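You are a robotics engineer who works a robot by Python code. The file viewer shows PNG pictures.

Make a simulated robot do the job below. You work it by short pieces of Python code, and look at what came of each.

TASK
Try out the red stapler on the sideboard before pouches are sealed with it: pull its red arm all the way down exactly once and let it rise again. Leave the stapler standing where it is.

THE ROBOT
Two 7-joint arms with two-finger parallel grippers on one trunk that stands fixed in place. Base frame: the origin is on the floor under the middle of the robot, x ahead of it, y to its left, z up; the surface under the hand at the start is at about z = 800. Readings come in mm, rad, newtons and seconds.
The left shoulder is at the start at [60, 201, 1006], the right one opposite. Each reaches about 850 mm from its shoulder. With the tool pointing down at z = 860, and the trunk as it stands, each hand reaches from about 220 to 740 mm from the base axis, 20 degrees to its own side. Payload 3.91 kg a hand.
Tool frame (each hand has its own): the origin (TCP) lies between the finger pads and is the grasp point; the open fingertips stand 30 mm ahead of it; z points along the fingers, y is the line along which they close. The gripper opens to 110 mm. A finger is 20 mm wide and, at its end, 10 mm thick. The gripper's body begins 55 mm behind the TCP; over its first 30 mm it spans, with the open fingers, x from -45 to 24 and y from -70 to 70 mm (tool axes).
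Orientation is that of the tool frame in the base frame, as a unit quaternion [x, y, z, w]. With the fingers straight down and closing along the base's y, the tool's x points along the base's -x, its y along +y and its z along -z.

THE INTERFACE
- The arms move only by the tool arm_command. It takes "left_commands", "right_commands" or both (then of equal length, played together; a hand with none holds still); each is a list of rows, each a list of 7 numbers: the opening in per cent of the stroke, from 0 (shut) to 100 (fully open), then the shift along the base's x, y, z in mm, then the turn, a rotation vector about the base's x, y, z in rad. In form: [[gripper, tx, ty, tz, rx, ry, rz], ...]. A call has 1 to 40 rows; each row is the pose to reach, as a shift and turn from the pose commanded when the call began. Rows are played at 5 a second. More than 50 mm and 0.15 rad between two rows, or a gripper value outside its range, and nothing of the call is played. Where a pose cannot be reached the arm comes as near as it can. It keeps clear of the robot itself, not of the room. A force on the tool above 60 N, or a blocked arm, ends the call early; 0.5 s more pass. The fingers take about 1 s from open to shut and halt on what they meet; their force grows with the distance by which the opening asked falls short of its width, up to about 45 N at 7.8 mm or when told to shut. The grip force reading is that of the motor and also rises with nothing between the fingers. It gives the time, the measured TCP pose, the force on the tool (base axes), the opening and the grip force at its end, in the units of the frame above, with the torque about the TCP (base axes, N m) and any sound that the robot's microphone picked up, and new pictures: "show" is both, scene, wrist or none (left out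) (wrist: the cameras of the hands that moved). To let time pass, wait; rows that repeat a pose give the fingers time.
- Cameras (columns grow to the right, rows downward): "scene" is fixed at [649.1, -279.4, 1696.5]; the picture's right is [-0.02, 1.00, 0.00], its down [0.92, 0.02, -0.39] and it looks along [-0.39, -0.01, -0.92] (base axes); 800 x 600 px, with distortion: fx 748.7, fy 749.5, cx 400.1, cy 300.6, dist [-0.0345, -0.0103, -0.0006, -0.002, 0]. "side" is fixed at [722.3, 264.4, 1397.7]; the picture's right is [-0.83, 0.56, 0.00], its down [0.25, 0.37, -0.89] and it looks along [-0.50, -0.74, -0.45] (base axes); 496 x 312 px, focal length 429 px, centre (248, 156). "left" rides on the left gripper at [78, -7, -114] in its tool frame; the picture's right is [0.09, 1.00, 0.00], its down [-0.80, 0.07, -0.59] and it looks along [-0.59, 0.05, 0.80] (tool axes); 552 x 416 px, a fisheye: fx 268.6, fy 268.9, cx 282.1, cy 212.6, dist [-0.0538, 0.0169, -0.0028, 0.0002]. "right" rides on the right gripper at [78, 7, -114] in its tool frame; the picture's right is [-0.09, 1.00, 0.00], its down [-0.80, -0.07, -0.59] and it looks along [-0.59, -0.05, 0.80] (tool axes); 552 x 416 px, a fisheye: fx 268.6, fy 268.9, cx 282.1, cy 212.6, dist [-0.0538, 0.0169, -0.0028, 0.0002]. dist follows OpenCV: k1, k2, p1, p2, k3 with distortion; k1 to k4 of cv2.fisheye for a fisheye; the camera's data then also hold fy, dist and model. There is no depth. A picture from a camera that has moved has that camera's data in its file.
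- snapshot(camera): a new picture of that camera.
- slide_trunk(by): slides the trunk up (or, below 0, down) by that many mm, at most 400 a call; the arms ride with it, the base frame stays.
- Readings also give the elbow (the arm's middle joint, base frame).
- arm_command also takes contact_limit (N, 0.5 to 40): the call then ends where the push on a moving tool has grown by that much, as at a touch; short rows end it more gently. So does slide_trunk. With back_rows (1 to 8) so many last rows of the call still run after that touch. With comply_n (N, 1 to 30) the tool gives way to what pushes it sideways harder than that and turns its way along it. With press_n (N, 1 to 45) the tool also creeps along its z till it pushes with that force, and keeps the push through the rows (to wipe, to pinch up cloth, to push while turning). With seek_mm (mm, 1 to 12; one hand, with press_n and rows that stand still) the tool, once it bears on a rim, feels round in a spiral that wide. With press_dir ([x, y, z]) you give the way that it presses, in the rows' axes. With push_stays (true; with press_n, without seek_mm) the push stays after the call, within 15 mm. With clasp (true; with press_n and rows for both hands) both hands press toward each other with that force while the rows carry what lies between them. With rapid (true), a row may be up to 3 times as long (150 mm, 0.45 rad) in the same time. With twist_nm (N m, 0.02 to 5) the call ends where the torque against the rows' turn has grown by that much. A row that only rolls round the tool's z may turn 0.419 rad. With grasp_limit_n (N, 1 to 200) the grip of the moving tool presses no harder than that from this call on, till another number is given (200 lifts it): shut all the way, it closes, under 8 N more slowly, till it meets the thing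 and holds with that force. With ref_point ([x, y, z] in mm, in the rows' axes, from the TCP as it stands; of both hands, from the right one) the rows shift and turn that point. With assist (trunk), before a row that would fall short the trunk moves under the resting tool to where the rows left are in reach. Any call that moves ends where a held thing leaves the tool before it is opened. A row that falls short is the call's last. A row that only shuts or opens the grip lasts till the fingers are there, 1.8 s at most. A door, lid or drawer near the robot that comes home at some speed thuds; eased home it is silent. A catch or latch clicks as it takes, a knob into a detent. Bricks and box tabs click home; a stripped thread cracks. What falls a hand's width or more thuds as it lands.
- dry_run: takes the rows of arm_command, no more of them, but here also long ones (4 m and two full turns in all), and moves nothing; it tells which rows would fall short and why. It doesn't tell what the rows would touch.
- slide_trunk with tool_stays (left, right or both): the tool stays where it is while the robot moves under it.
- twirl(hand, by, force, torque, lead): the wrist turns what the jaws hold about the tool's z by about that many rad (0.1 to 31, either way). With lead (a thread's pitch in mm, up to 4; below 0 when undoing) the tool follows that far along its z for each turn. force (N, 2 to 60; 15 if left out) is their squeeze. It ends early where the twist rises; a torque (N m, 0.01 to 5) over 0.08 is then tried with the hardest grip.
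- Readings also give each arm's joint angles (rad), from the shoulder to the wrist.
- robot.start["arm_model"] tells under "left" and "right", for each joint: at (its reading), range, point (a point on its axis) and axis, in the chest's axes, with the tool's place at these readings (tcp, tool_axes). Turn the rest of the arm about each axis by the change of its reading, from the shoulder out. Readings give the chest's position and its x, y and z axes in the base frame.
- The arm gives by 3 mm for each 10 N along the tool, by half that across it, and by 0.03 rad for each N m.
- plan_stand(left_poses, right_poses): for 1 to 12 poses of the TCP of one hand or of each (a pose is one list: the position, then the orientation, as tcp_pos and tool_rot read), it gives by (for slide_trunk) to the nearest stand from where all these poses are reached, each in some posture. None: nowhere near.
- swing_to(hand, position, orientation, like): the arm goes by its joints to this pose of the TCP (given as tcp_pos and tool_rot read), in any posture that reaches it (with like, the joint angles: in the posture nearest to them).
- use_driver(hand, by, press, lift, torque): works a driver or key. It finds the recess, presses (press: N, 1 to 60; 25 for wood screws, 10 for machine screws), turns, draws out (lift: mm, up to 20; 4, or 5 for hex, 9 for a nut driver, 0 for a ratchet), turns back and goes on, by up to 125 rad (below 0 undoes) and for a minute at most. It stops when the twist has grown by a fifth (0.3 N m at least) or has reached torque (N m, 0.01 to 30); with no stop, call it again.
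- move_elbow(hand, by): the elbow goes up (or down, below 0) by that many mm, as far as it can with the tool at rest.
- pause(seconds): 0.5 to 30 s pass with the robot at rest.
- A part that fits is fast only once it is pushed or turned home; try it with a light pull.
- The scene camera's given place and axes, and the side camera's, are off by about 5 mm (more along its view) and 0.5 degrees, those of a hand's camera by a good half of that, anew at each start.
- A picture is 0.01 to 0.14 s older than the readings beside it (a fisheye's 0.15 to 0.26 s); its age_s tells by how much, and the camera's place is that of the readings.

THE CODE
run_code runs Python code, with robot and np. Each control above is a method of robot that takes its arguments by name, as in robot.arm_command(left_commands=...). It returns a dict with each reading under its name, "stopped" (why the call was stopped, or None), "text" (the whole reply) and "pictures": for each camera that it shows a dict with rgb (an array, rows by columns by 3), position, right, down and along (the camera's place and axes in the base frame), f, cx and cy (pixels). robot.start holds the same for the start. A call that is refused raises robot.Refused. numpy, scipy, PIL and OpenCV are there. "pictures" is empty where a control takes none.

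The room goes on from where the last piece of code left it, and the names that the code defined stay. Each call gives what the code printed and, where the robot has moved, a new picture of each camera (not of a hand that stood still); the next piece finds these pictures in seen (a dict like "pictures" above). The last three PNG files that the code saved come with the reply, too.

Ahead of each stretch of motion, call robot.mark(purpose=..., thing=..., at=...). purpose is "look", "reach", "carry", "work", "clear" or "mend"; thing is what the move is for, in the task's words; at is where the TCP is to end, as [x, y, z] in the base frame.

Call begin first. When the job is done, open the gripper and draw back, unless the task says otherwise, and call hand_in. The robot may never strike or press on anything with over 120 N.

Request:
begin()

```text
The code runs in /workdir/runs/start0.
t: 0.0
left_tcp_pos: [376.8, -15.7, 1082.4]
left_tool_rot: [0.0, 1.0, 0.0, -0.001]
left_wrist_force: [-0.4, 0.4, -0.3]
left_wrist_torque: [0.02, -0.02, 0.03]
left_gripper_width: 109.9
left_finger_force: 0.0
left_joint angles: [-0.812, 0.442, -0.073, 1.506, -0.227, 1.44, 0.798]
left_elbow: [160.0, 209.2, 1329.2]
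right_tcp_pos: [398.1, -484.3, 1045.8]
right_tool_rot: [-0.001, 1.0, 0.001, -0.001]
right_wrist_force: [0.0, -0.2, 0.3]
right_wrist_torque: [-0.01, -0.03, -0.02]
right_gripper_width: 110.0
right_finger_force: 0.1
right_joint angles: [0.686, 0.211, 0.239, 1.372, -0.367, 1.414, -0.426]
right_elbow: [114.7, -356.2, 1302.4]
trunk travel left (down, up): [-450.0, 140.0]
chest position: [1.4, -0.1, 1005.0]
chest axes: [[1.0, 0.0, -0.0014], [0.0, 1.0, 0.0011], [0.0014, -0.0011, 1.0]]
at 0 s; pictures: scene, right, left, side
```

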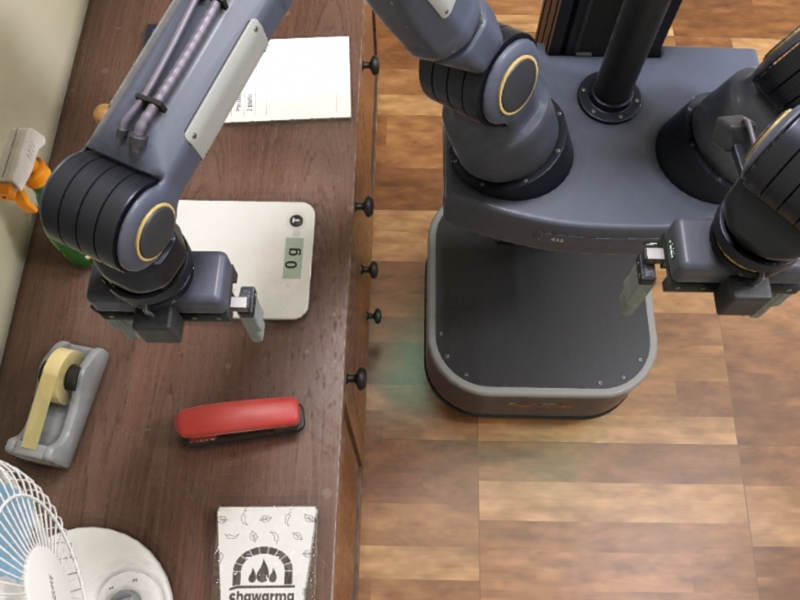

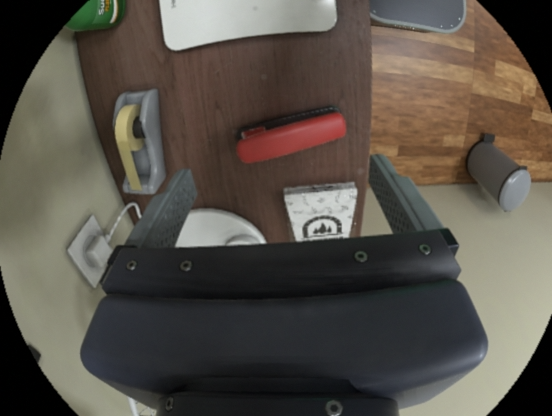

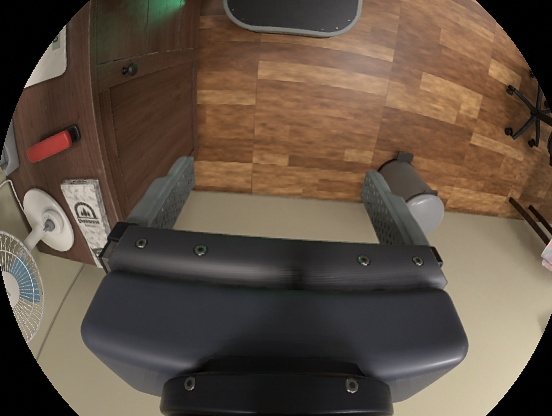

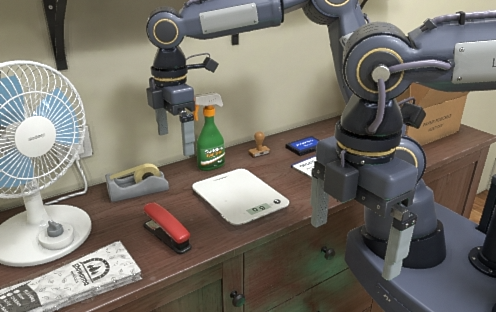

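```python
from PIL import Image
import cv2
P=robot.start['pictures']
for k,v in P.items():
    print(k,{a:b for a,b in v.items() if a!='rgb'})
def crop(im,box,s,name):
    Image.fromarray(im).crop(box).resize(((box[2]-box[0])*s,(box[3]-box[1])*s),Image.BICUBIC).save(name)
crop(P['scene']['rgb'],(160,370,320,470),6,'a.png')
crop(P['side']['rgb'],(125,190,205,265),11,'b.png')
crop(P['right']['rgb'],(220,90,360,180),7,'c.png')
print(robot.start.keys())
```

```text
scene {'position': array([ 649.1, -279.4, 1696.5]), 'right': array([-0.0187,  0.9998,  0.    ]), 'down': array([ 0.9204,  0.0173, -0.3906]), 'along': array([-0.3905, -0.0073, -0.9206]), 'f': 748.7, 'cx': 400.1, 'cy': 300.6, 'fy': 749.5, 'dist': array([-0.0345, -0.0103, -0.0006, -0.002 ,  0.    ]), 'model': 'radial', 'age_s': 0.098}
right {'position': array([ 318.9, -477.5, 1160. ]), 'right': array([0.0885, 0.9961, 0.0019]), 'down': array([ 0.8022, -0.0724,  0.5926]), 'along': array([ 0.5905, -0.0509, -0.8055]), 'f': 268.6, 'cx': 282.1, 'cy': 212.6, 'fy': 268.9, 'dist': array([-0.0538,  0.0169, -0.0028,  0.0002]), 'model': 'fisheye', 'age_s': 0.18}
left {'position': array([ 299. ,  -21.5, 1195.6]), 'right': array([-0.0877,  0.9961,  0.0027]), 'down': array([0.8025, 0.069 , 0.5926]), 'along': array([ 0.5902,  0.054 , -0.8055]), 'f': 268.6, 'cx': 282.1, 'cy': 212.6, 'fy': 268.9, 'dist': array([-0.0538,  0.0169, -0.0028,  0.0002]), 'model': 'fisheye', 'age_s': 0.23}
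side {'position': array([ 722.3,  264.4, 1397.7]), 'right': array([-0.8301,  0.5576,  0.    ]), 'down': array([ 0.2504,  0.3729, -0.8934]), 'along': array([-0.4981, -0.7417, -0.4492]), 'f': 428.6, 'cx': 248.0, 'cy': 156.0, 'age_s': 0.104}
dict_keys(['stopped', 'text', 't', 'left_tcp_pos', 'left_tool_rot', 'left_wrist_force', 'left_wrist_torque', 'left_gripper_width', 'left_finger_force', 'left_joint angles', 'left_elbow', 'right_tcp_pos', 'right_tool_rot', 'right_wrist_force', 'right_wrist_torque', 'right_gripper_width', 'right_finger_force', 'right_joint angles', 'right_elbow', 'trunk travel left (down, up)', 'chest position', 'chest axes', 'pictures', 'arm_model'])
at 0 s; pictures: a.png, b.png, c.png
```

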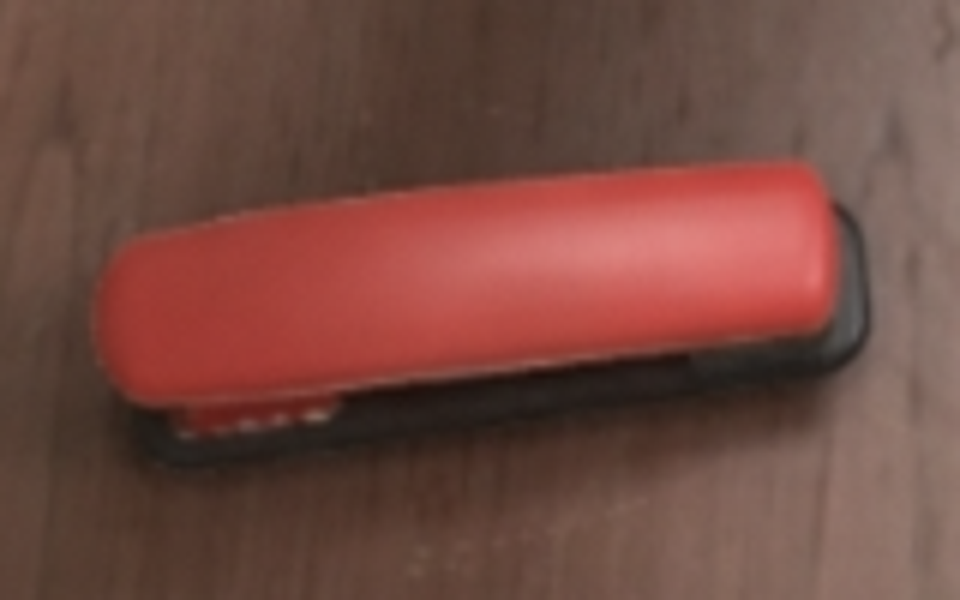

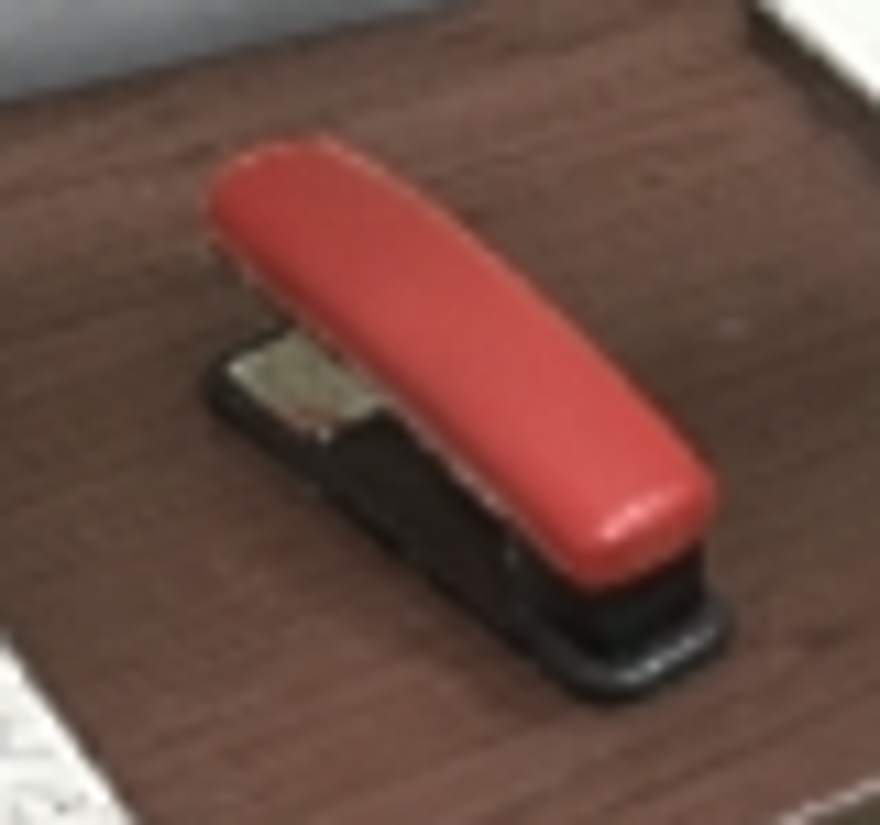

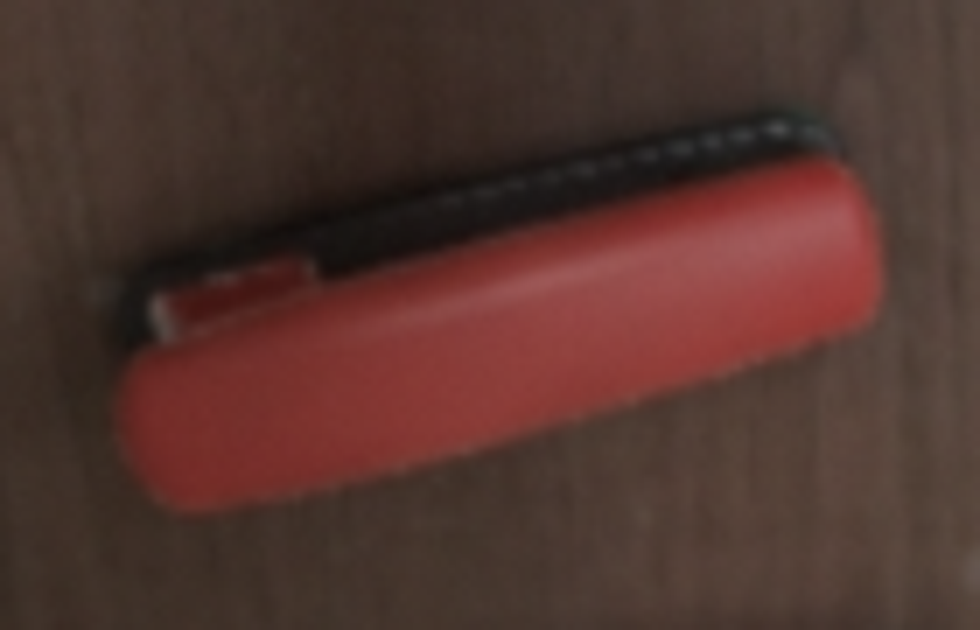

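```python
def ray(c,u,v):
    K=np.array([[c['f'],0,c['cx']],[0,c.get('fy',c['f']),c['cy']],[0,0,1.]])
    p=np.array([[[u,v]]],float)
    m=c.get('model')
    if m=='fisheye': q=cv2.fisheye.undistortPoints(p,K,np.array(c['dist'],float))[0,0]
    elif m=='radial': q=cv2.undistortPoints(p,K,np.array(c['dist'],float))[0,0]
    else: q=[(u-c['cx'])/c['f'],(v-c['cy'])/c['f']]
    d=q[0]*np.array(c['right'])+q[1]*np.array(c['down'])+np.array(c['along'])
    return np.array(c['position'],float),d/np.linalg.norm(d)
def proj(c,X):
    X=np.atleast_2d(np.array(X,float))-c['position']
    Q=np.stack([X@c['right'],X@c['down'],X@c['along']],1)
    K=np.array([[c['f'],0,c['cx']],[0,c.get('fy',c['f']),c['cy']],[0,0,1.]])
    m=c.get('model')
    if m=='fisheye': return cv2.fisheye.projectPoints(Q[:,None,:],np.zeros(3),np.zeros(3),K,np.array(c['dist'],float))[0][:,0]
    return cv2.projectPoints(Q[:,None,:],np.zeros(3),np.zeros(3),K,np.array(c['dist'],float) if m else np.zeros(5))[0][:,0]
def atz(c,u,v,z):
    o,d=ray(c,u,v); return o+d*(z-o[2])/d[2]
def tri(obs):
    A=np.zeros((3,3));b=np.zeros(3);R=[ray(*o) for o in obs]
    for o,d in R:
        M=np.eye(3)-np.outer(d,d);A+=M;b+=M@o
    X=np.linalg.solve(A,b)
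    return X.round(1),[round(np.linalg.norm(np.cross(X-o,d)),1) for o,d in R]
S,D,R,L=P['scene'],P['side'],P['right'],P['left']
def px(box,s,u,v): return (box[0]+u/s-.5,box[1]+v/s-.5)
sa=lambda u,v:(S,*px((160,370),6,u,v))
sd=lambda u,v:(D,*px((125,190),11,u,v))
sr=lambda u,v:(R,*px((220,90),7,u,v))
print('nose',tri([sa(100,318),sd(250,155),sr(122,430)]))
print('tail',tri([sa(820,245),sd(645,515),sr(865,245)]))
print('anvil corner +x back',tri([sa(328,415),sd(325,435)]))
print('anvil corner +x front',tri([sa(185,435),sd(230,370)]))
for z in (800,805,810):
    print(z,'anvil',atz(*sa(328,415),z),atz(*sd(325,435),z),atz(*sr(315,262),z),atz(*sr(158,300),z))
crop(L['rgb'],(10,110,100,175),10,'a.png')
# table features
crop(S['rgb'],(150,180,400,340),4,'b.png')
crop(R['rgb'],(140,0,400,260),4,'c.png')
```

```text
nose (array([ 448.4, -543.5,  858.2]), [np.float64(4.9), np.float64(7.7), np.float64(6.1)])
tail (array([ 427.4, -409. ,  843.4]), [np.float64(4.3), np.float64(5.4), np.float64(4.6)])
anvil corner +x back (array([ 459.6, -502.4,  821.5]), [np.float64(0.7), np.float64(0.7)])
anvil corner +x front (array([ 466.8, -529.3,  825.2]), [np.float64(2.6), np.float64(2.6)])
800 anvil [ 454.22750293 -507.73997173  800.        ] [ 450.55328984 -530.97628952  800.        ] [ 433.03880864 -511.58392488  800.        ] [ 437.53211475 -544.1824495   800.        ]
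805 anvil [ 455.31435456 -506.4664638   805.        ] [ 452.82655996 -524.32264815  805.        ] [ 431.45354741 -511.11053703  805.        ] [ 435.88444649 -543.25630437  805.        ]
810 anvil [ 456.40120618 -505.19295587  810.        ] [ 455.09983008 -517.66900678  810.        ] [ 429.86828618 -510.63714919  810.        ] [ 434.23677823 -542.33015923  810.        ]
at 0 s; pictures: a.png, b.png, c.png
```

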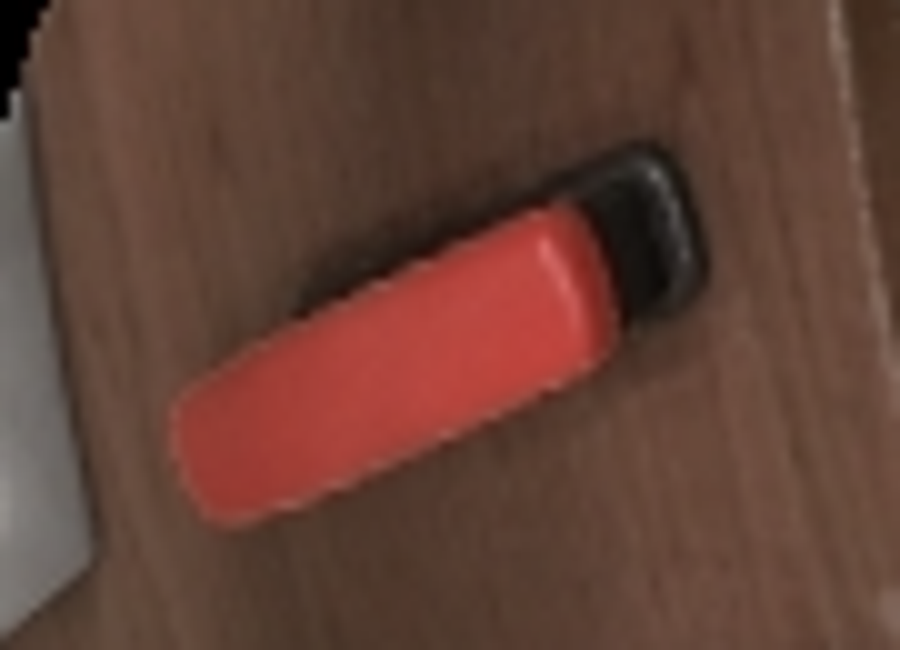

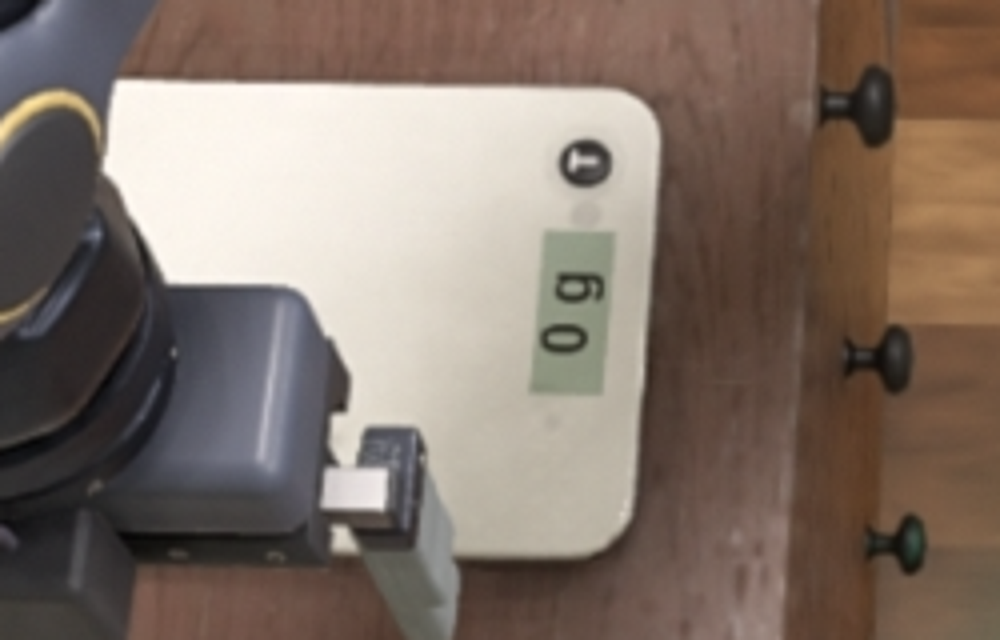

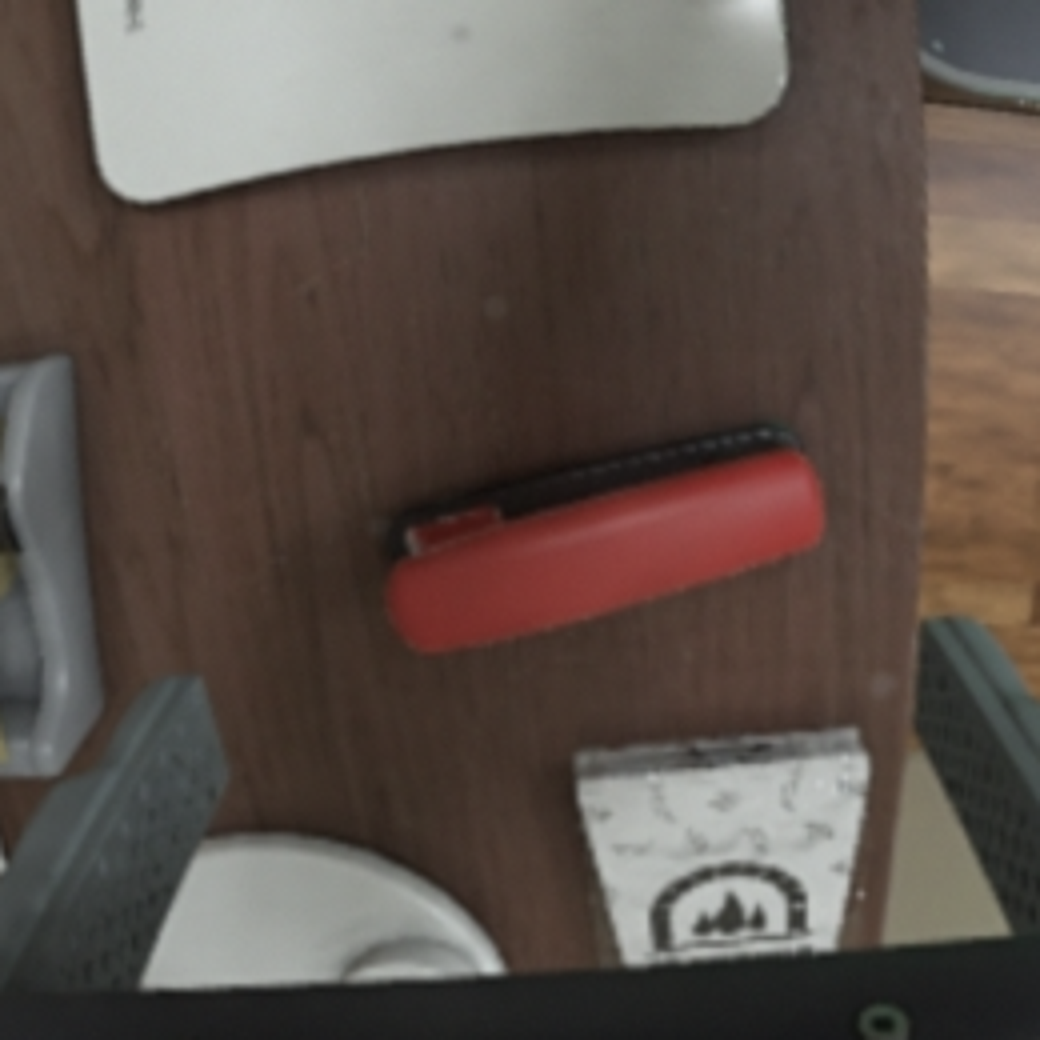

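```python
sl=lambda u,v:(L,*px((10,110),10,u,v))
print('nose R+L',tri([sr(122,430),sl(190,475)]))
print('nose S+R',tri([sr(122,430),sa(100,318)]))
print('nose S+D',tri([sd(250,155),sa(100,318)]))
print('tail R+L',tri([sr(865,245),sl(580,270)]))
print('tail S+R',tri([sr(865,245),sa(820,245)]))
print('fan hub',tri([(S,45,585),(D,37,135)]))
print('fan rim right',tri([(S,12,465),(D,82,135)]))
print('tape',tri([(S,65,352),(D,150,166),(R,130,108)]))
def redmask(im):
    a=im.astype(float); r,g,b=a[...,0],a[...,1],a[...,2]
    return (r>1.75*g)&(r>1.7*b)&(r>80)
from scipy import ndimage as ni
cs=[]
for c,seed in ((S,(240,416)),(D,(167,222)),(R,(290,138)),(L,(50,146))):
    m=ni.binary_fill_holes(ni.binary_opening(redmask(c['rgb'])))
    lab,_=ni.label(m); m=lab==lab[seed[1],seed[0]]
    v,u=np.nonzero(m); cs.append((c,u.mean(),v.mean())); print(len(u),u.mean(),v.mean())
print(tri(cs)); 
import itertools
for i,j in itertools.combinations(range(4),2): print('SDRL'[i],'SDRL'[j],tri([cs[i],cs[j]]))
```

```text
nose R+L (array([ 453.3, -547.3,  841.7]), [np.float64(4.5), np.float64(4.5)])
nose S+R (array([ 446.4, -544.3,  845.7]), [np.float64(1.9), np.float64(1.9)])
nose S+D (array([ 454.9, -535.2,  870.4]), [np.float64(2.7), np.float64(2.7)])
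tail R+L (array([ 427.6, -407. ,  829.1]), [np.float64(0.3), np.float64(0.3)])
tail S+R (array([ 425.9, -407. ,  832.2]), [np.float64(0.8), np.float64(0.8)])
fan hub (array([ 637.2, -558.7, 1074.8]), [np.float64(4.1), np.float64(4.1)])
fan rim right (array([ 540.3, -630.7, 1026.1]), [np.float64(8.7), np.float64(8.7)])
tape (array([ 372.2, -678.9,  870. ]), [np.float64(2.0), np.float64(19.3), np.float64(17.5)])
3823 236.64844363065654 416.7876013601883
813 167.7872078720787 222.16605166051662
2900 291.2693103448276 137.90275862068967
784 49.69770408163265 146.39285714285714
(array([ 438.5, -473.5,  839.8]), [np.float64(2.0), np.float64(7.2), np.float64(2.4), np.float64(10.0)])
S D (array([ 438.6, -472. ,  849.4]), [np.float64(0.3), np.float64(0.3)])
S R (array([ 437.3, -474.9,  841.4]), [np.float64(1.1), np.float64(1.1)])
S L (array([ 439.4, -472.8,  832.6]), [np.float64(5.3), np.float64(5.3)])
D R (array([ 436.3, -476.1,  846. ]), [np.float64(0.4), np.float64(0.4)])
D L (array([ 440. , -461.5,  847.7]), [np.float64(7.7), np.float64(7.7)])
R L (array([ 444.6, -475.8,  825.9]), [np.float64(1.0), np.float64(1.0)])
at 0 s; pictures: none, as the robot has not moved
```

```python
crop(D['rgb'],(0,50,230,280),4,'a.png')
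crop(S['rgb'],(0,430,200,600),5,'b.png')
for z in (1000,1050,1100,1150,1200):
    print(z,[atz(S,u,v,z).round()[:2] for u,v in ((0,460),(30,480),(60,520),(78,570),(83,598))])
```

```text
1000 [array([ 523., -656.]), array([ 540., -624.]), array([ 575., -589.]), array([ 618., -565.]), array([ 641., -556.])]
1050 [array([ 532., -629.]), array([ 548., -599.]), array([ 581., -567.]), array([ 620., -544.]), array([ 641., -536.])]
1100 [array([ 541., -602.]), array([ 556., -574.]), array([ 586., -544.]), array([ 622., -524.]), array([ 642., -516.])]
1150 [array([ 550., -575.]), array([ 564., -549.]), array([ 591., -522.]), array([ 625., -503.]), array([ 643., -497.])]
1200 [array([ 559., -548.]), array([ 572., -525.]), array([ 597., -500.]), array([ 627., -483.]), array([ 643., -477.])]
at 0 s; pictures: a.png, b.png
```

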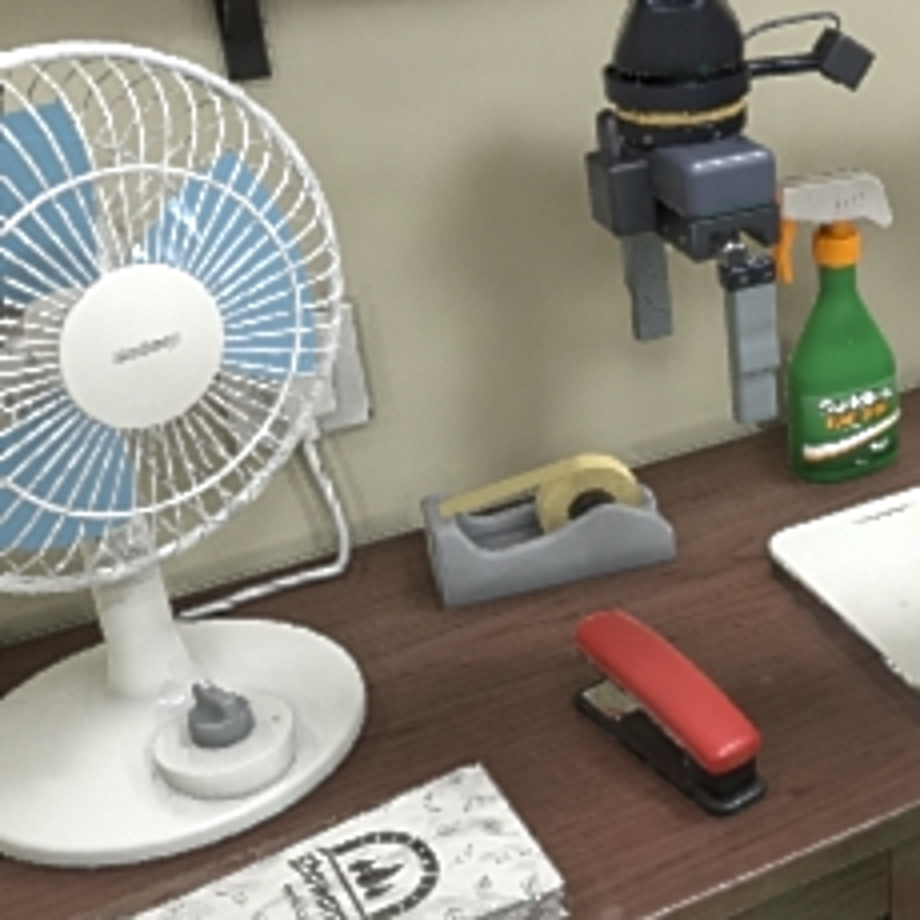

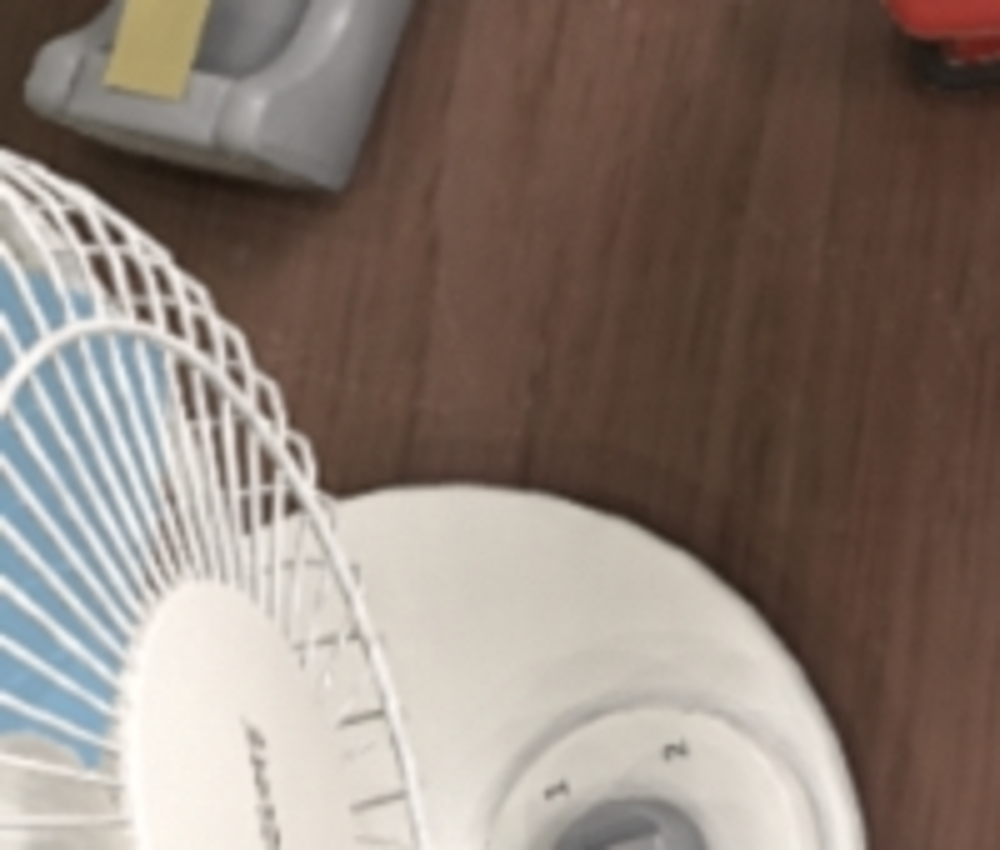

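```python
p0=np.array(robot.start['right_tcp_pos']); tgt=np.array([444.5,-522,925.])
n=8; rows=[]
for i in range(1,n+1):
    t=i/n; s=t*t*(3-2*t)
    d=(tgt-p0)*s
    rows.append([max(0,100*(1-i/6)),*d,0,0,0.155*s])
dr=robot.dry_run(right_commands=rows+[[0,*(tgt-p0+[0,0,-70]),0,0,.155]]); print(dr['text'])
```

```text
every row is in reach
at 0 s; pictures: scene, side
```

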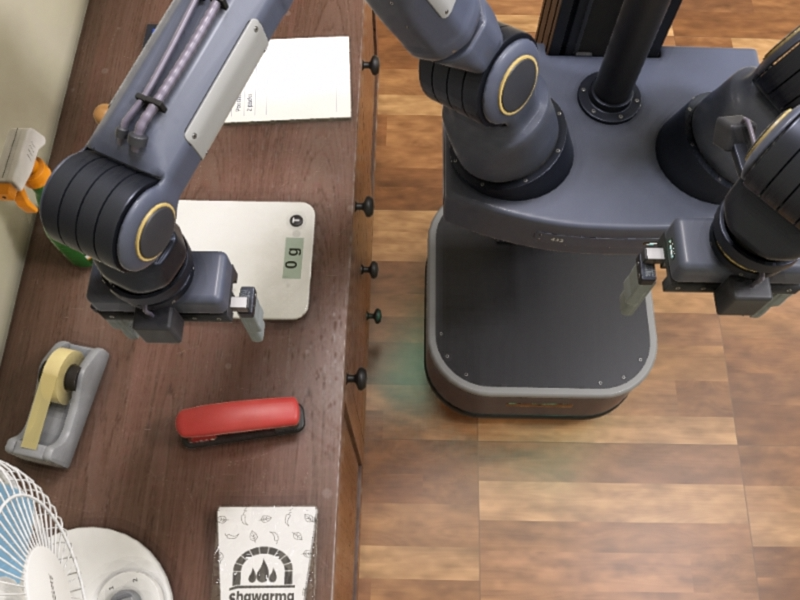

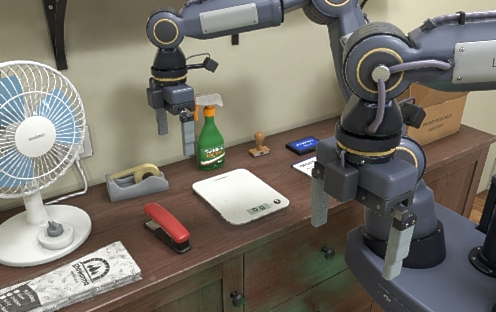

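```python
robot.mark(purpose="reach",thing="red stapler's arm",at=tgt.tolist())
r=robot.arm_command(right_commands=[[float(x) for x in q] for q in rows]); print(r['text'])
```

```text
t: 2.8
left_tcp_pos: [376.8, -15.8, 1082.2]
left_tool_rot: [0.0, 1.0, 0.0, -0.001]
left_wrist_force: [-1.2, 0.7, -0.9]
left_wrist_torque: [0.04, 0.02, 0.0]
left_gripper_width: 109.9
left_finger_force: 0.1
left_joint angles: [-0.812, 0.442, -0.073, 1.506, -0.227, 1.44, 0.798]
left_elbow: [161.0, 208.5, 1330.4]
right_tcp_pos: [443.3, -520.7, 926.4]
right_tool_rot: [-0.076, 0.997, 0.002, 0.0]
right_wrist_force: [0.6, -0.2, -0.6]
right_wrist_torque: [-0.01, -0.02, 0.0]
right_gripper_width: 0.0
right_finger_force: 33.3
right_joint angles: [0.726, 0.485, 0.204, 1.323, -0.422, 1.182, -0.576]
right_elbow: [177.5, -404.0, 1250.6]
right joints allow a turn about the tool's z of: [4.363, -2.618]
trunk travel left (down, up): [-450.0, 140.0]
chest position: [1.6, -0.2, 1005.0]
chest axes: [[1.0, 0.0, -0.0016], [0.0, 1.0, 0.0012], [0.0016, -0.0012, 1.0]]
at 3 s; pictures: scene, right, side
```

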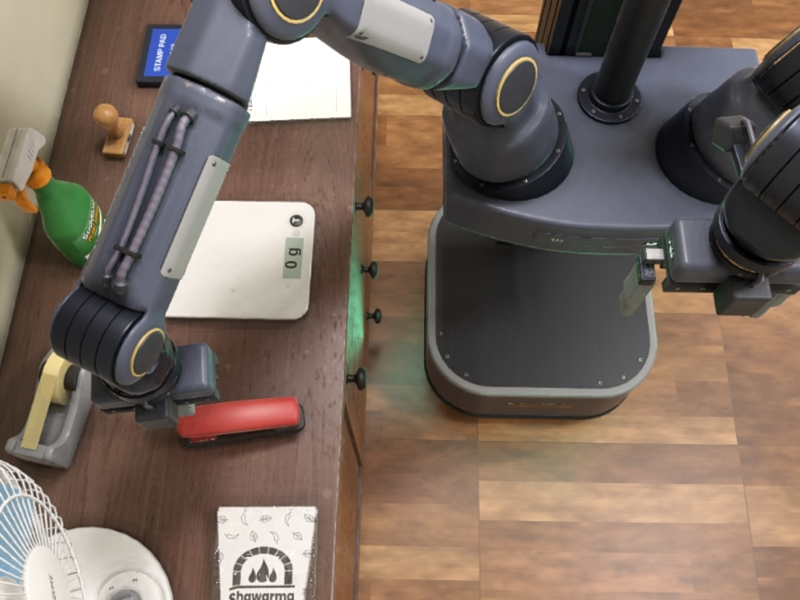

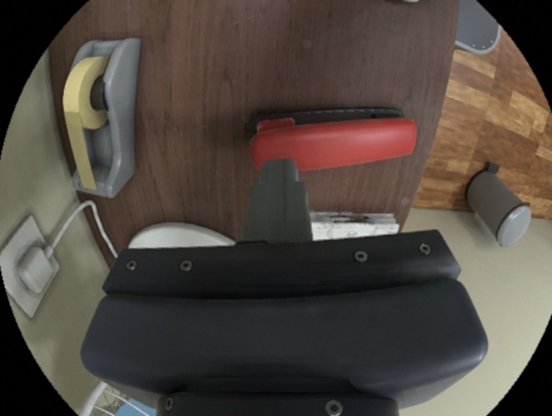

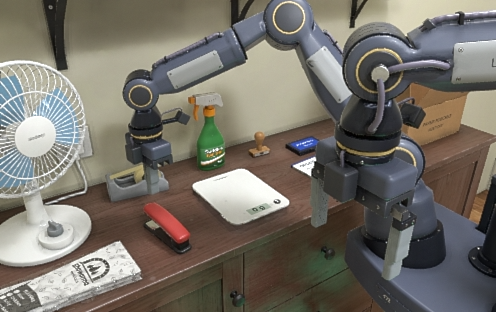

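```python
R2=seen['right'];S2=seen['scene'];D2=seen['side']
print(R2['position'])
crop(R2['rgb'],(230,90,430,200),5,'a.png')
crop(D2['rgb'],(115,155,205,265),9,'b.png')
tip=np.array(r['right_tcp_pos'])+[0,0,-30]
print('tip in side',proj(D2,tip),'right',proj(R2,[tip,tip+[-10,0,0],tip+[10,0,0]]))
```

```text
[ 363.5 -526.3 1039.4]
tip in side [[154.63537795 194.59863576]] right [[282.46452471 179.17952212]
 [283.56281509 164.51794442]
 [281.43183854 193.02592063]]
at 3 s; pictures: a.png, b.png
```

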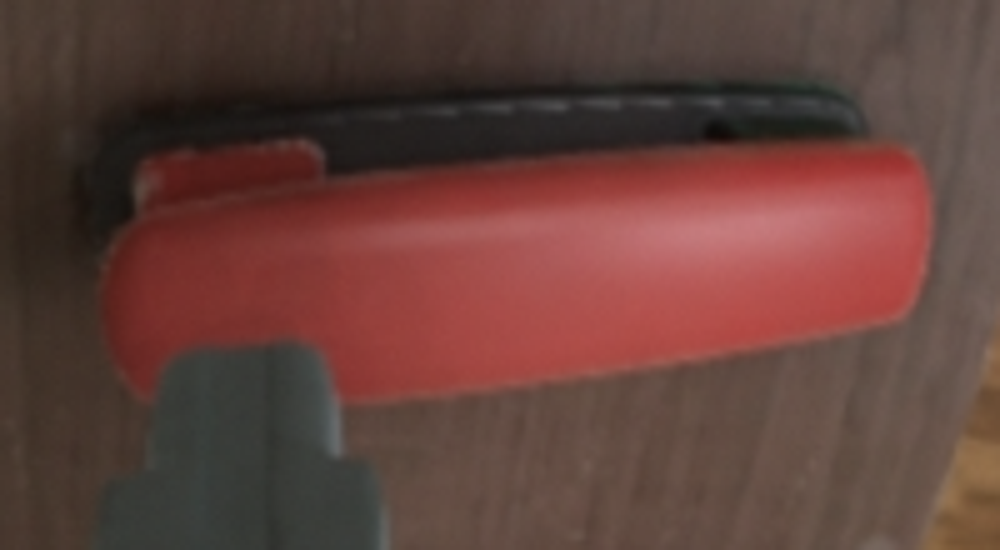

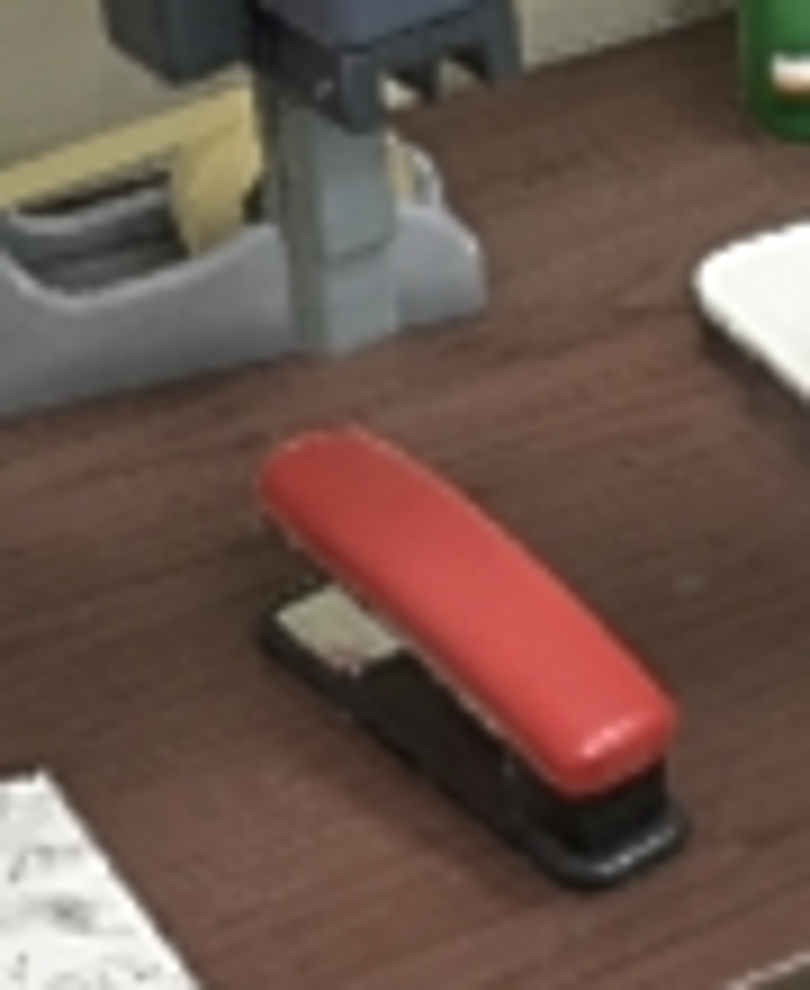

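```python
def corr(c,dr,dd):
    c=dict(c); c['position']=np.array(c['position'])+dr*np.array(c['right'])+dd*np.array(c['down']); return c
Rc=corr(R,2.4,3.8);R2c=corr(R2,2.4,3.8);Dc=corr(D,1.8*2.3,2.9*2.3)
sr=lambda u,v:(Rc,*px((220,90),7,u,v)); s2=lambda u,v:(R2c,*px((230,90),5,u,v)); sd=lambda u,v:(Dc,*px((125,190),11,u,v))
print('anvil -x back',tri([sr(312,260),s2(318,143)]))
print('anvil -x front',tri([sr(158,298),s2(142,162)]))
print('nose',tri([sr(120,430),s2(102,305)]),tri([sr(120,430),s2(102,305),sd(240,160),sa(97,318)]))
print('tail',tri([sr(872,245),s2(930,230)]),tri([sr(872,245),s2(930,230),sd(660,545),sa(835,245)]))
print('anvil +x back',tri([sa(328,415),sd(325,435)]),'front',tri([sa(185,435),sd(230,370)]))
for z in (845,850,855,860):
    print(z,'edges near the press point', atz(*s2(250,192),z).round(1),atz(*s2(345,405),z).round(1),'| R',atz(*sr(230,318),z).round(1),atz(*sr(290,498),z).round(1),'| S',atz(*sa(200,220),z).round(1),atz(*sa(220,398),z).round(1))
```

```text
anvil -x back (array([ 432.6, -509.3,  810.8]), [np.float64(0.5), np.float64(0.5)])
anvil -x front (array([ 437.2, -540.2,  811.9]), [np.float64(0.0), np.float64(0.0)])
nose (array([ 446.2, -542.3,  857.3]), [np.float64(0.1), np.float64(0.1)]) (array([ 449.4, -543.1,  852.9]), [np.float64(1.3), np.float64(1.4), np.float64(4.6), np.float64(2.7)])
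tail (array([ 424.8, -406.8,  845. ]), [np.float64(1.3), np.float64(1.3)]) (array([ 427.5, -403.1,  836.1]), [np.float64(2.2), np.float64(2.0), np.float64(1.2), np.float64(1.1)])
anvil +x back (array([ 456.2, -505.2,  809.8]), [np.float64(0.2), np.float64(0.2)]) front (array([ 463.4, -532.6,  813.4]), [np.float64(1.7), np.float64(1.7)])
845 edges near the press point [ 431.1 -521.2  845. ] [ 467.1 -503.4  845. ] | R [ 431.7 -521.8  845. ] [ 468.6 -515.5  845. ] | S [ 426.3 -525.6  845. ] [ 461.2 -517.4  845. ]
850 edges near the press point [ 429.4 -521.3  850. ] [ 464.5 -503.9  850. ] | R [ 430. -521.  850.] [ 466.3 -514.8  850. ] | S [ 427.6 -524.2  850. ] [ 462.3 -516.   850. ]
855 edges near the press point [ 427.8 -521.3  855. ] [ 461.9 -504.4  855. ] | R [ 428.3 -520.3  855. ] [ 464.  -514.2  855. ] | S [ 428.9 -522.7  855. ] [ 463.4 -514.6  855. ]
860 edges near the press point [ 426.1 -521.4  860. ] [ 459.4 -504.9  860. ] | R [ 426.5 -519.6  860. ] [ 461.7 -513.6  860. ] | S [ 430.2 -521.3  860. ] [ 464.5 -513.2  860. ]
at 3 s; pictures: none, as the robot has not moved
```

```python
robot.mark(purpose="reach",thing="red stapler's arm",at=[446.5,-522.5,888])
rows=[[0,2.5,-1,-12,0,0,0],[0,2.5,-1,-22,0,0,0]]+[[0,2.5,-1,-z,0,0,0] for z in (27,31,34,37,40,43,46)]
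r=robot.arm_command(right_commands=rows,contact_limit=2.5); print(r['text'])
```

```text
t: 5.5
left_tcp_pos: [376.9, -15.8, 1082.2]
left_tool_rot: [0.0, 1.0, 0.0, -0.001]
left_wrist_force: [1.0, -0.2, 0.6]
left_wrist_torque: [-0.02, 0.0, 0.0]
left_gripper_width: 109.9
left_finger_force: 0.1
left_joint angles: [-0.812, 0.442, -0.073, 1.506, -0.227, 1.44, 0.798]
left_elbow: [157.5, 205.3, 1327.5]
right_tcp_pos: [446.2, -523.6, 887.8]
right_tool_rot: [-0.076, 0.997, 0.002, 0.0]
right_wrist_force: [0.5, 0.4, 1.1]
right_wrist_torque: [0.02, -0.01, 0.0]
right_gripper_width: 0.0
right_finger_force: 33.1
right_joint angles: [0.737, 0.545, 0.187, 1.349, -0.435, 1.094, -0.567]
right_elbow: [191.8, -411.8, 1237.3]
right joints allow a turn about the tool's z of: [4.363, -2.618]
trunk travel left (down, up): [-450.0, 140.0]
chest position: [1.6, -0.3, 1005.0]
chest axes: [[1.0, 0.0, -0.0016], [0.0, 1.0, 0.0012], [0.0016, -0.0012, 1.0]]
stopped in row 9 (right hand): the force on the tool changed by as much as was asked; the commanded pose now lies on the row's line, as far along as the tool got
at 5 s; pictures: scene, right, side
```

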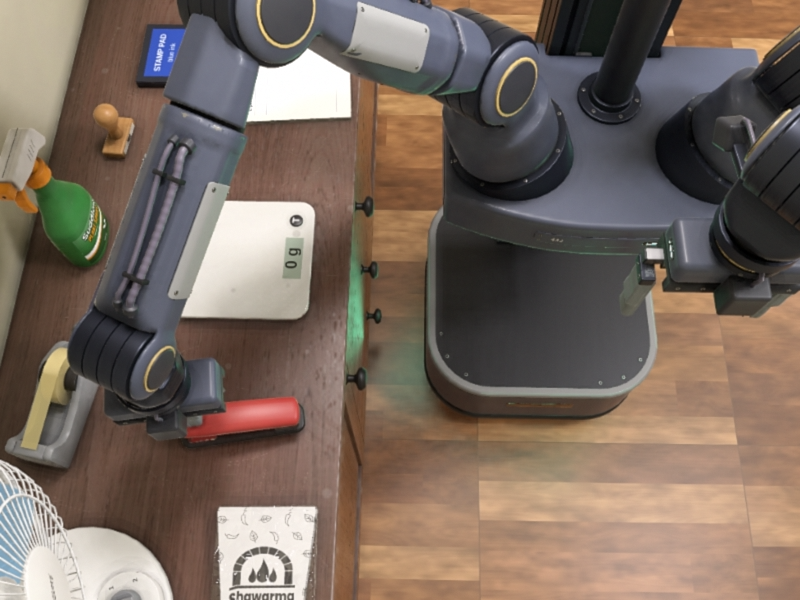

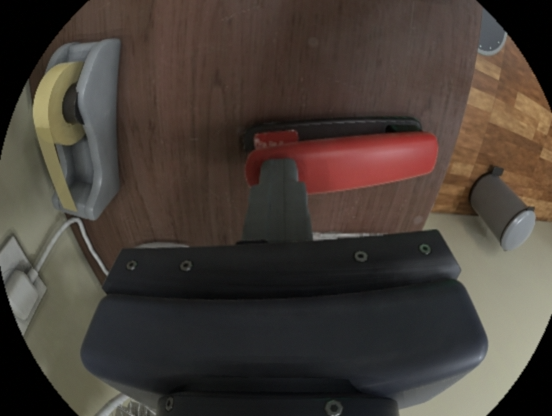

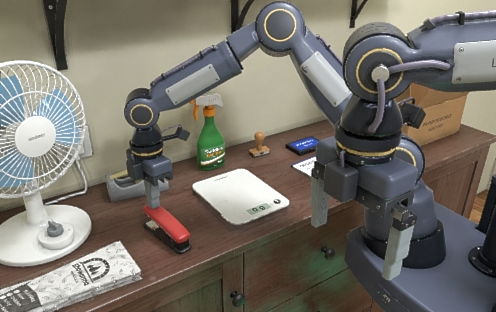

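```python
R3=seen['right'];D3=seen['side'];S3=seen['scene']
crop(R3['rgb'],(230,105,450,215),5,'a.png')
crop(D3['rgb'],(125,180,205,265),11,'b.png')
```

```text
at 5 s; pictures: a.png, b.png
```

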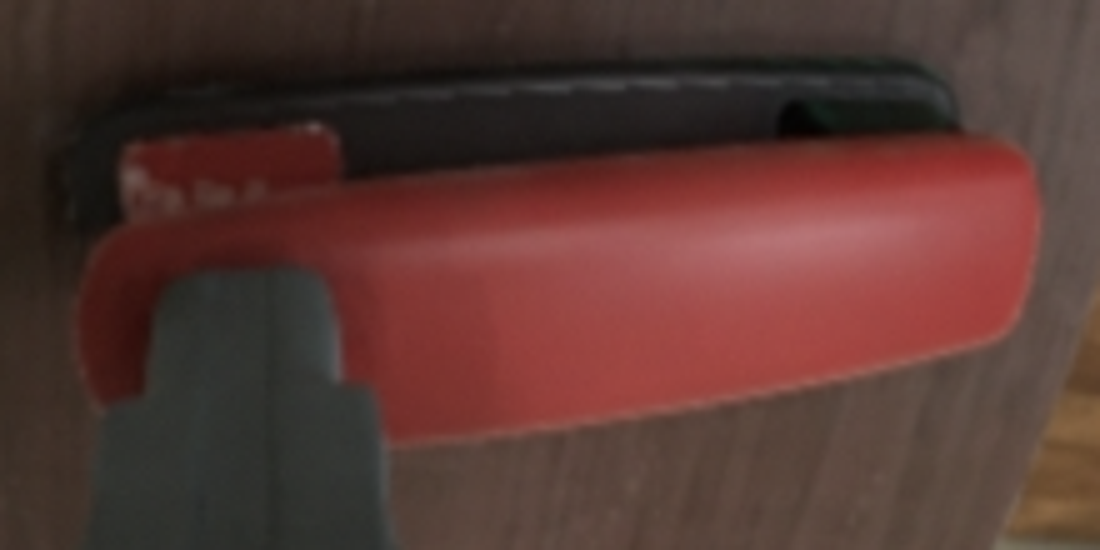

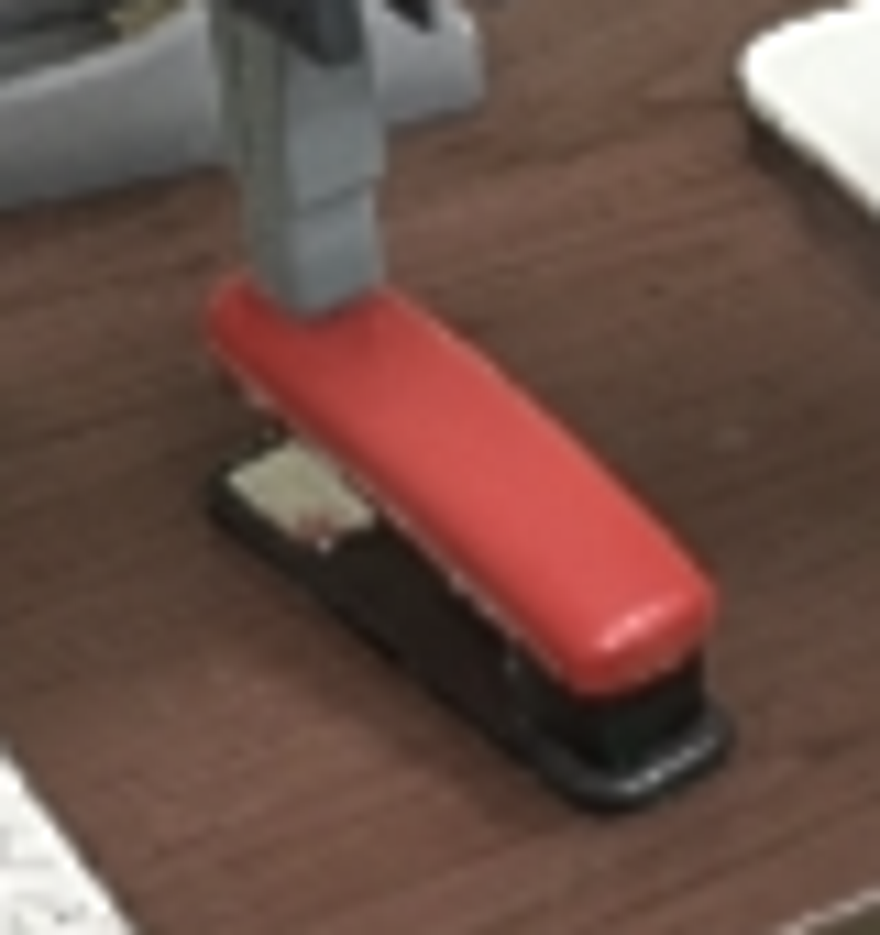

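```python
ax=np.array([0.155,-0.988,0])
def brief(r):
    print({k:r[k] for k in ('t','right_tcp_pos','right_wrist_force','right_wrist_torque','stopped')})
    print([l for l in r['text'].split('\n') if not l.startswith(('left','right_','chest','trunk','t:'))])
robot.mark(purpose="work",thing="red stapler's arm",at=[446.7,-526.5,868])
rows=[[0,*(ax*0.17*d+[0,0,-d]).tolist(),0,0,0] for d in (4,8,12,16)]
r=robot.arm_command(right_commands=rows,show='both'); brief(r)
crop(r['pictures']['right']['rgb'],(230,105,470,225),4,'a.png')
crop(r['pictures']['side']['rgb'],(125,180,205,265),11,'b.png')
```

```text
{'t': 6.7, 'right_tcp_pos': [445.2, -525.5, 874.0], 'right_wrist_force': [0.5, -2.4, 5.3], 'right_wrist_torque': [-0.04, 0.03, -0.01], 'stopped': None}
["right joints allow a turn about the tool's z of: [4.363, -2.618]"]
Traceback (most recent call last):
  File "code11", line 10, in <module>
    crop(r['pictures']['side']['rgb'],(125,180,205,265),11,'b.png')
         ~~~~~~~~~~~~~^^^^^^^^
KeyError: 'side'
at 7 s; pictures: scene, right, side, a.png
```

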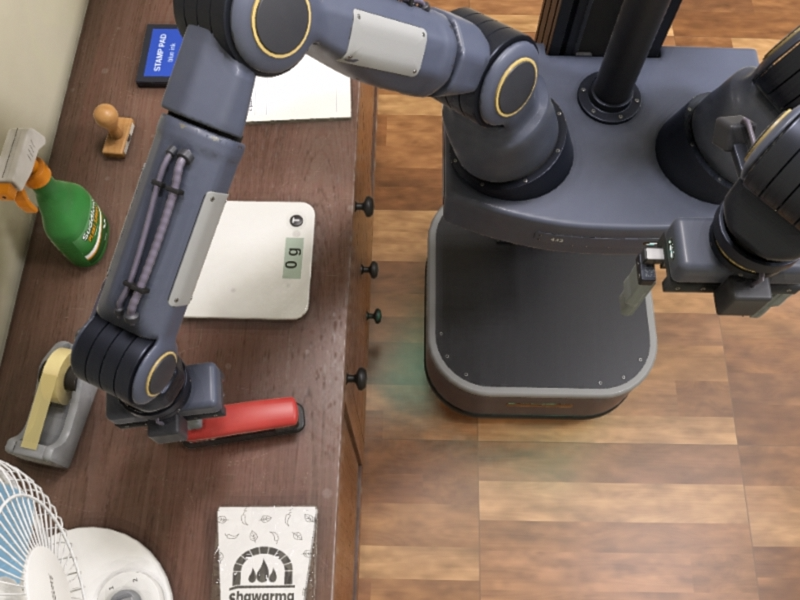

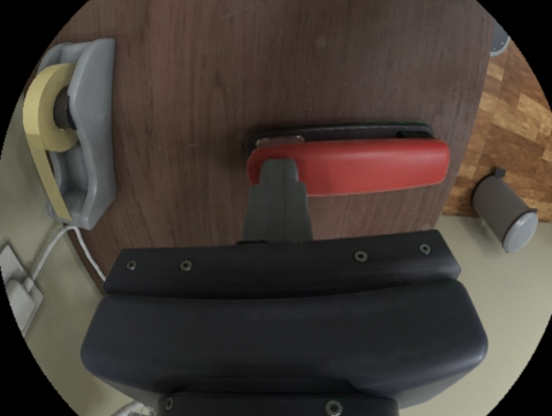

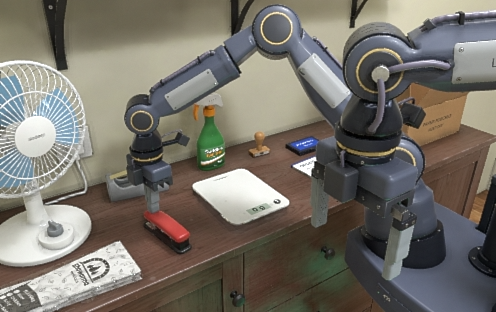

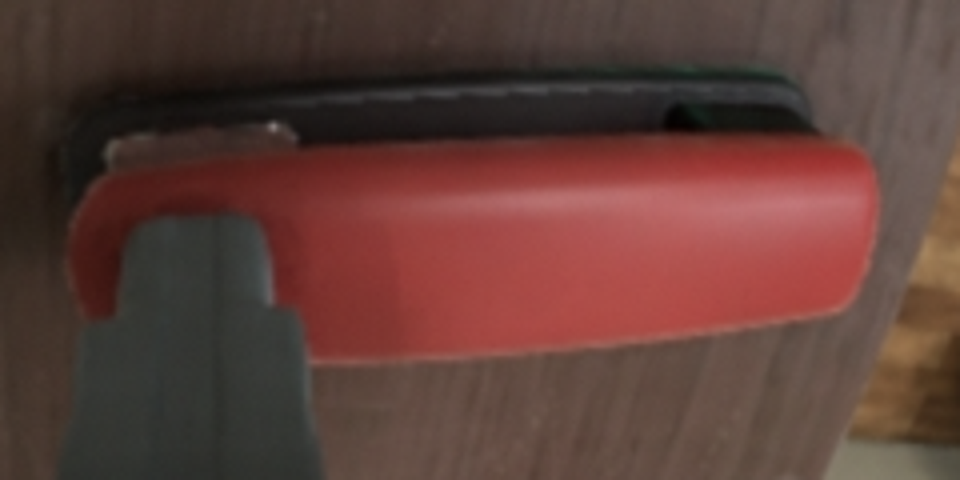

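```python
D4=seen['side'];R4=seen['right']
rows=[[0,*(ax*0.15*d+[0,0,-d]).tolist(),0,0,0] for d in (3.5,7,10)]
r=robot.arm_command(right_commands=rows); brief(r)
D5=robot.snapshot(camera='side')['pictures']['side']
crop(np.hstack([D4['rgb'][180:265,125:205],D5['rgb'][180:265,125:205]]),(0,0,160,85),8,'b.png')
```

```text
{'t': 7.5, 'right_tcp_pos': [445.4, -526.2, 871.4], 'right_wrist_force': [-3.6, 2.0, 22.1], 'right_wrist_torque': [0.19, 0.06, -0.03], 'stopped': None}
["right joints allow a turn about the tool's z of: [4.363, -2.618]", 'heard: thud']
at 8 s; pictures: scene, side, b.png
```

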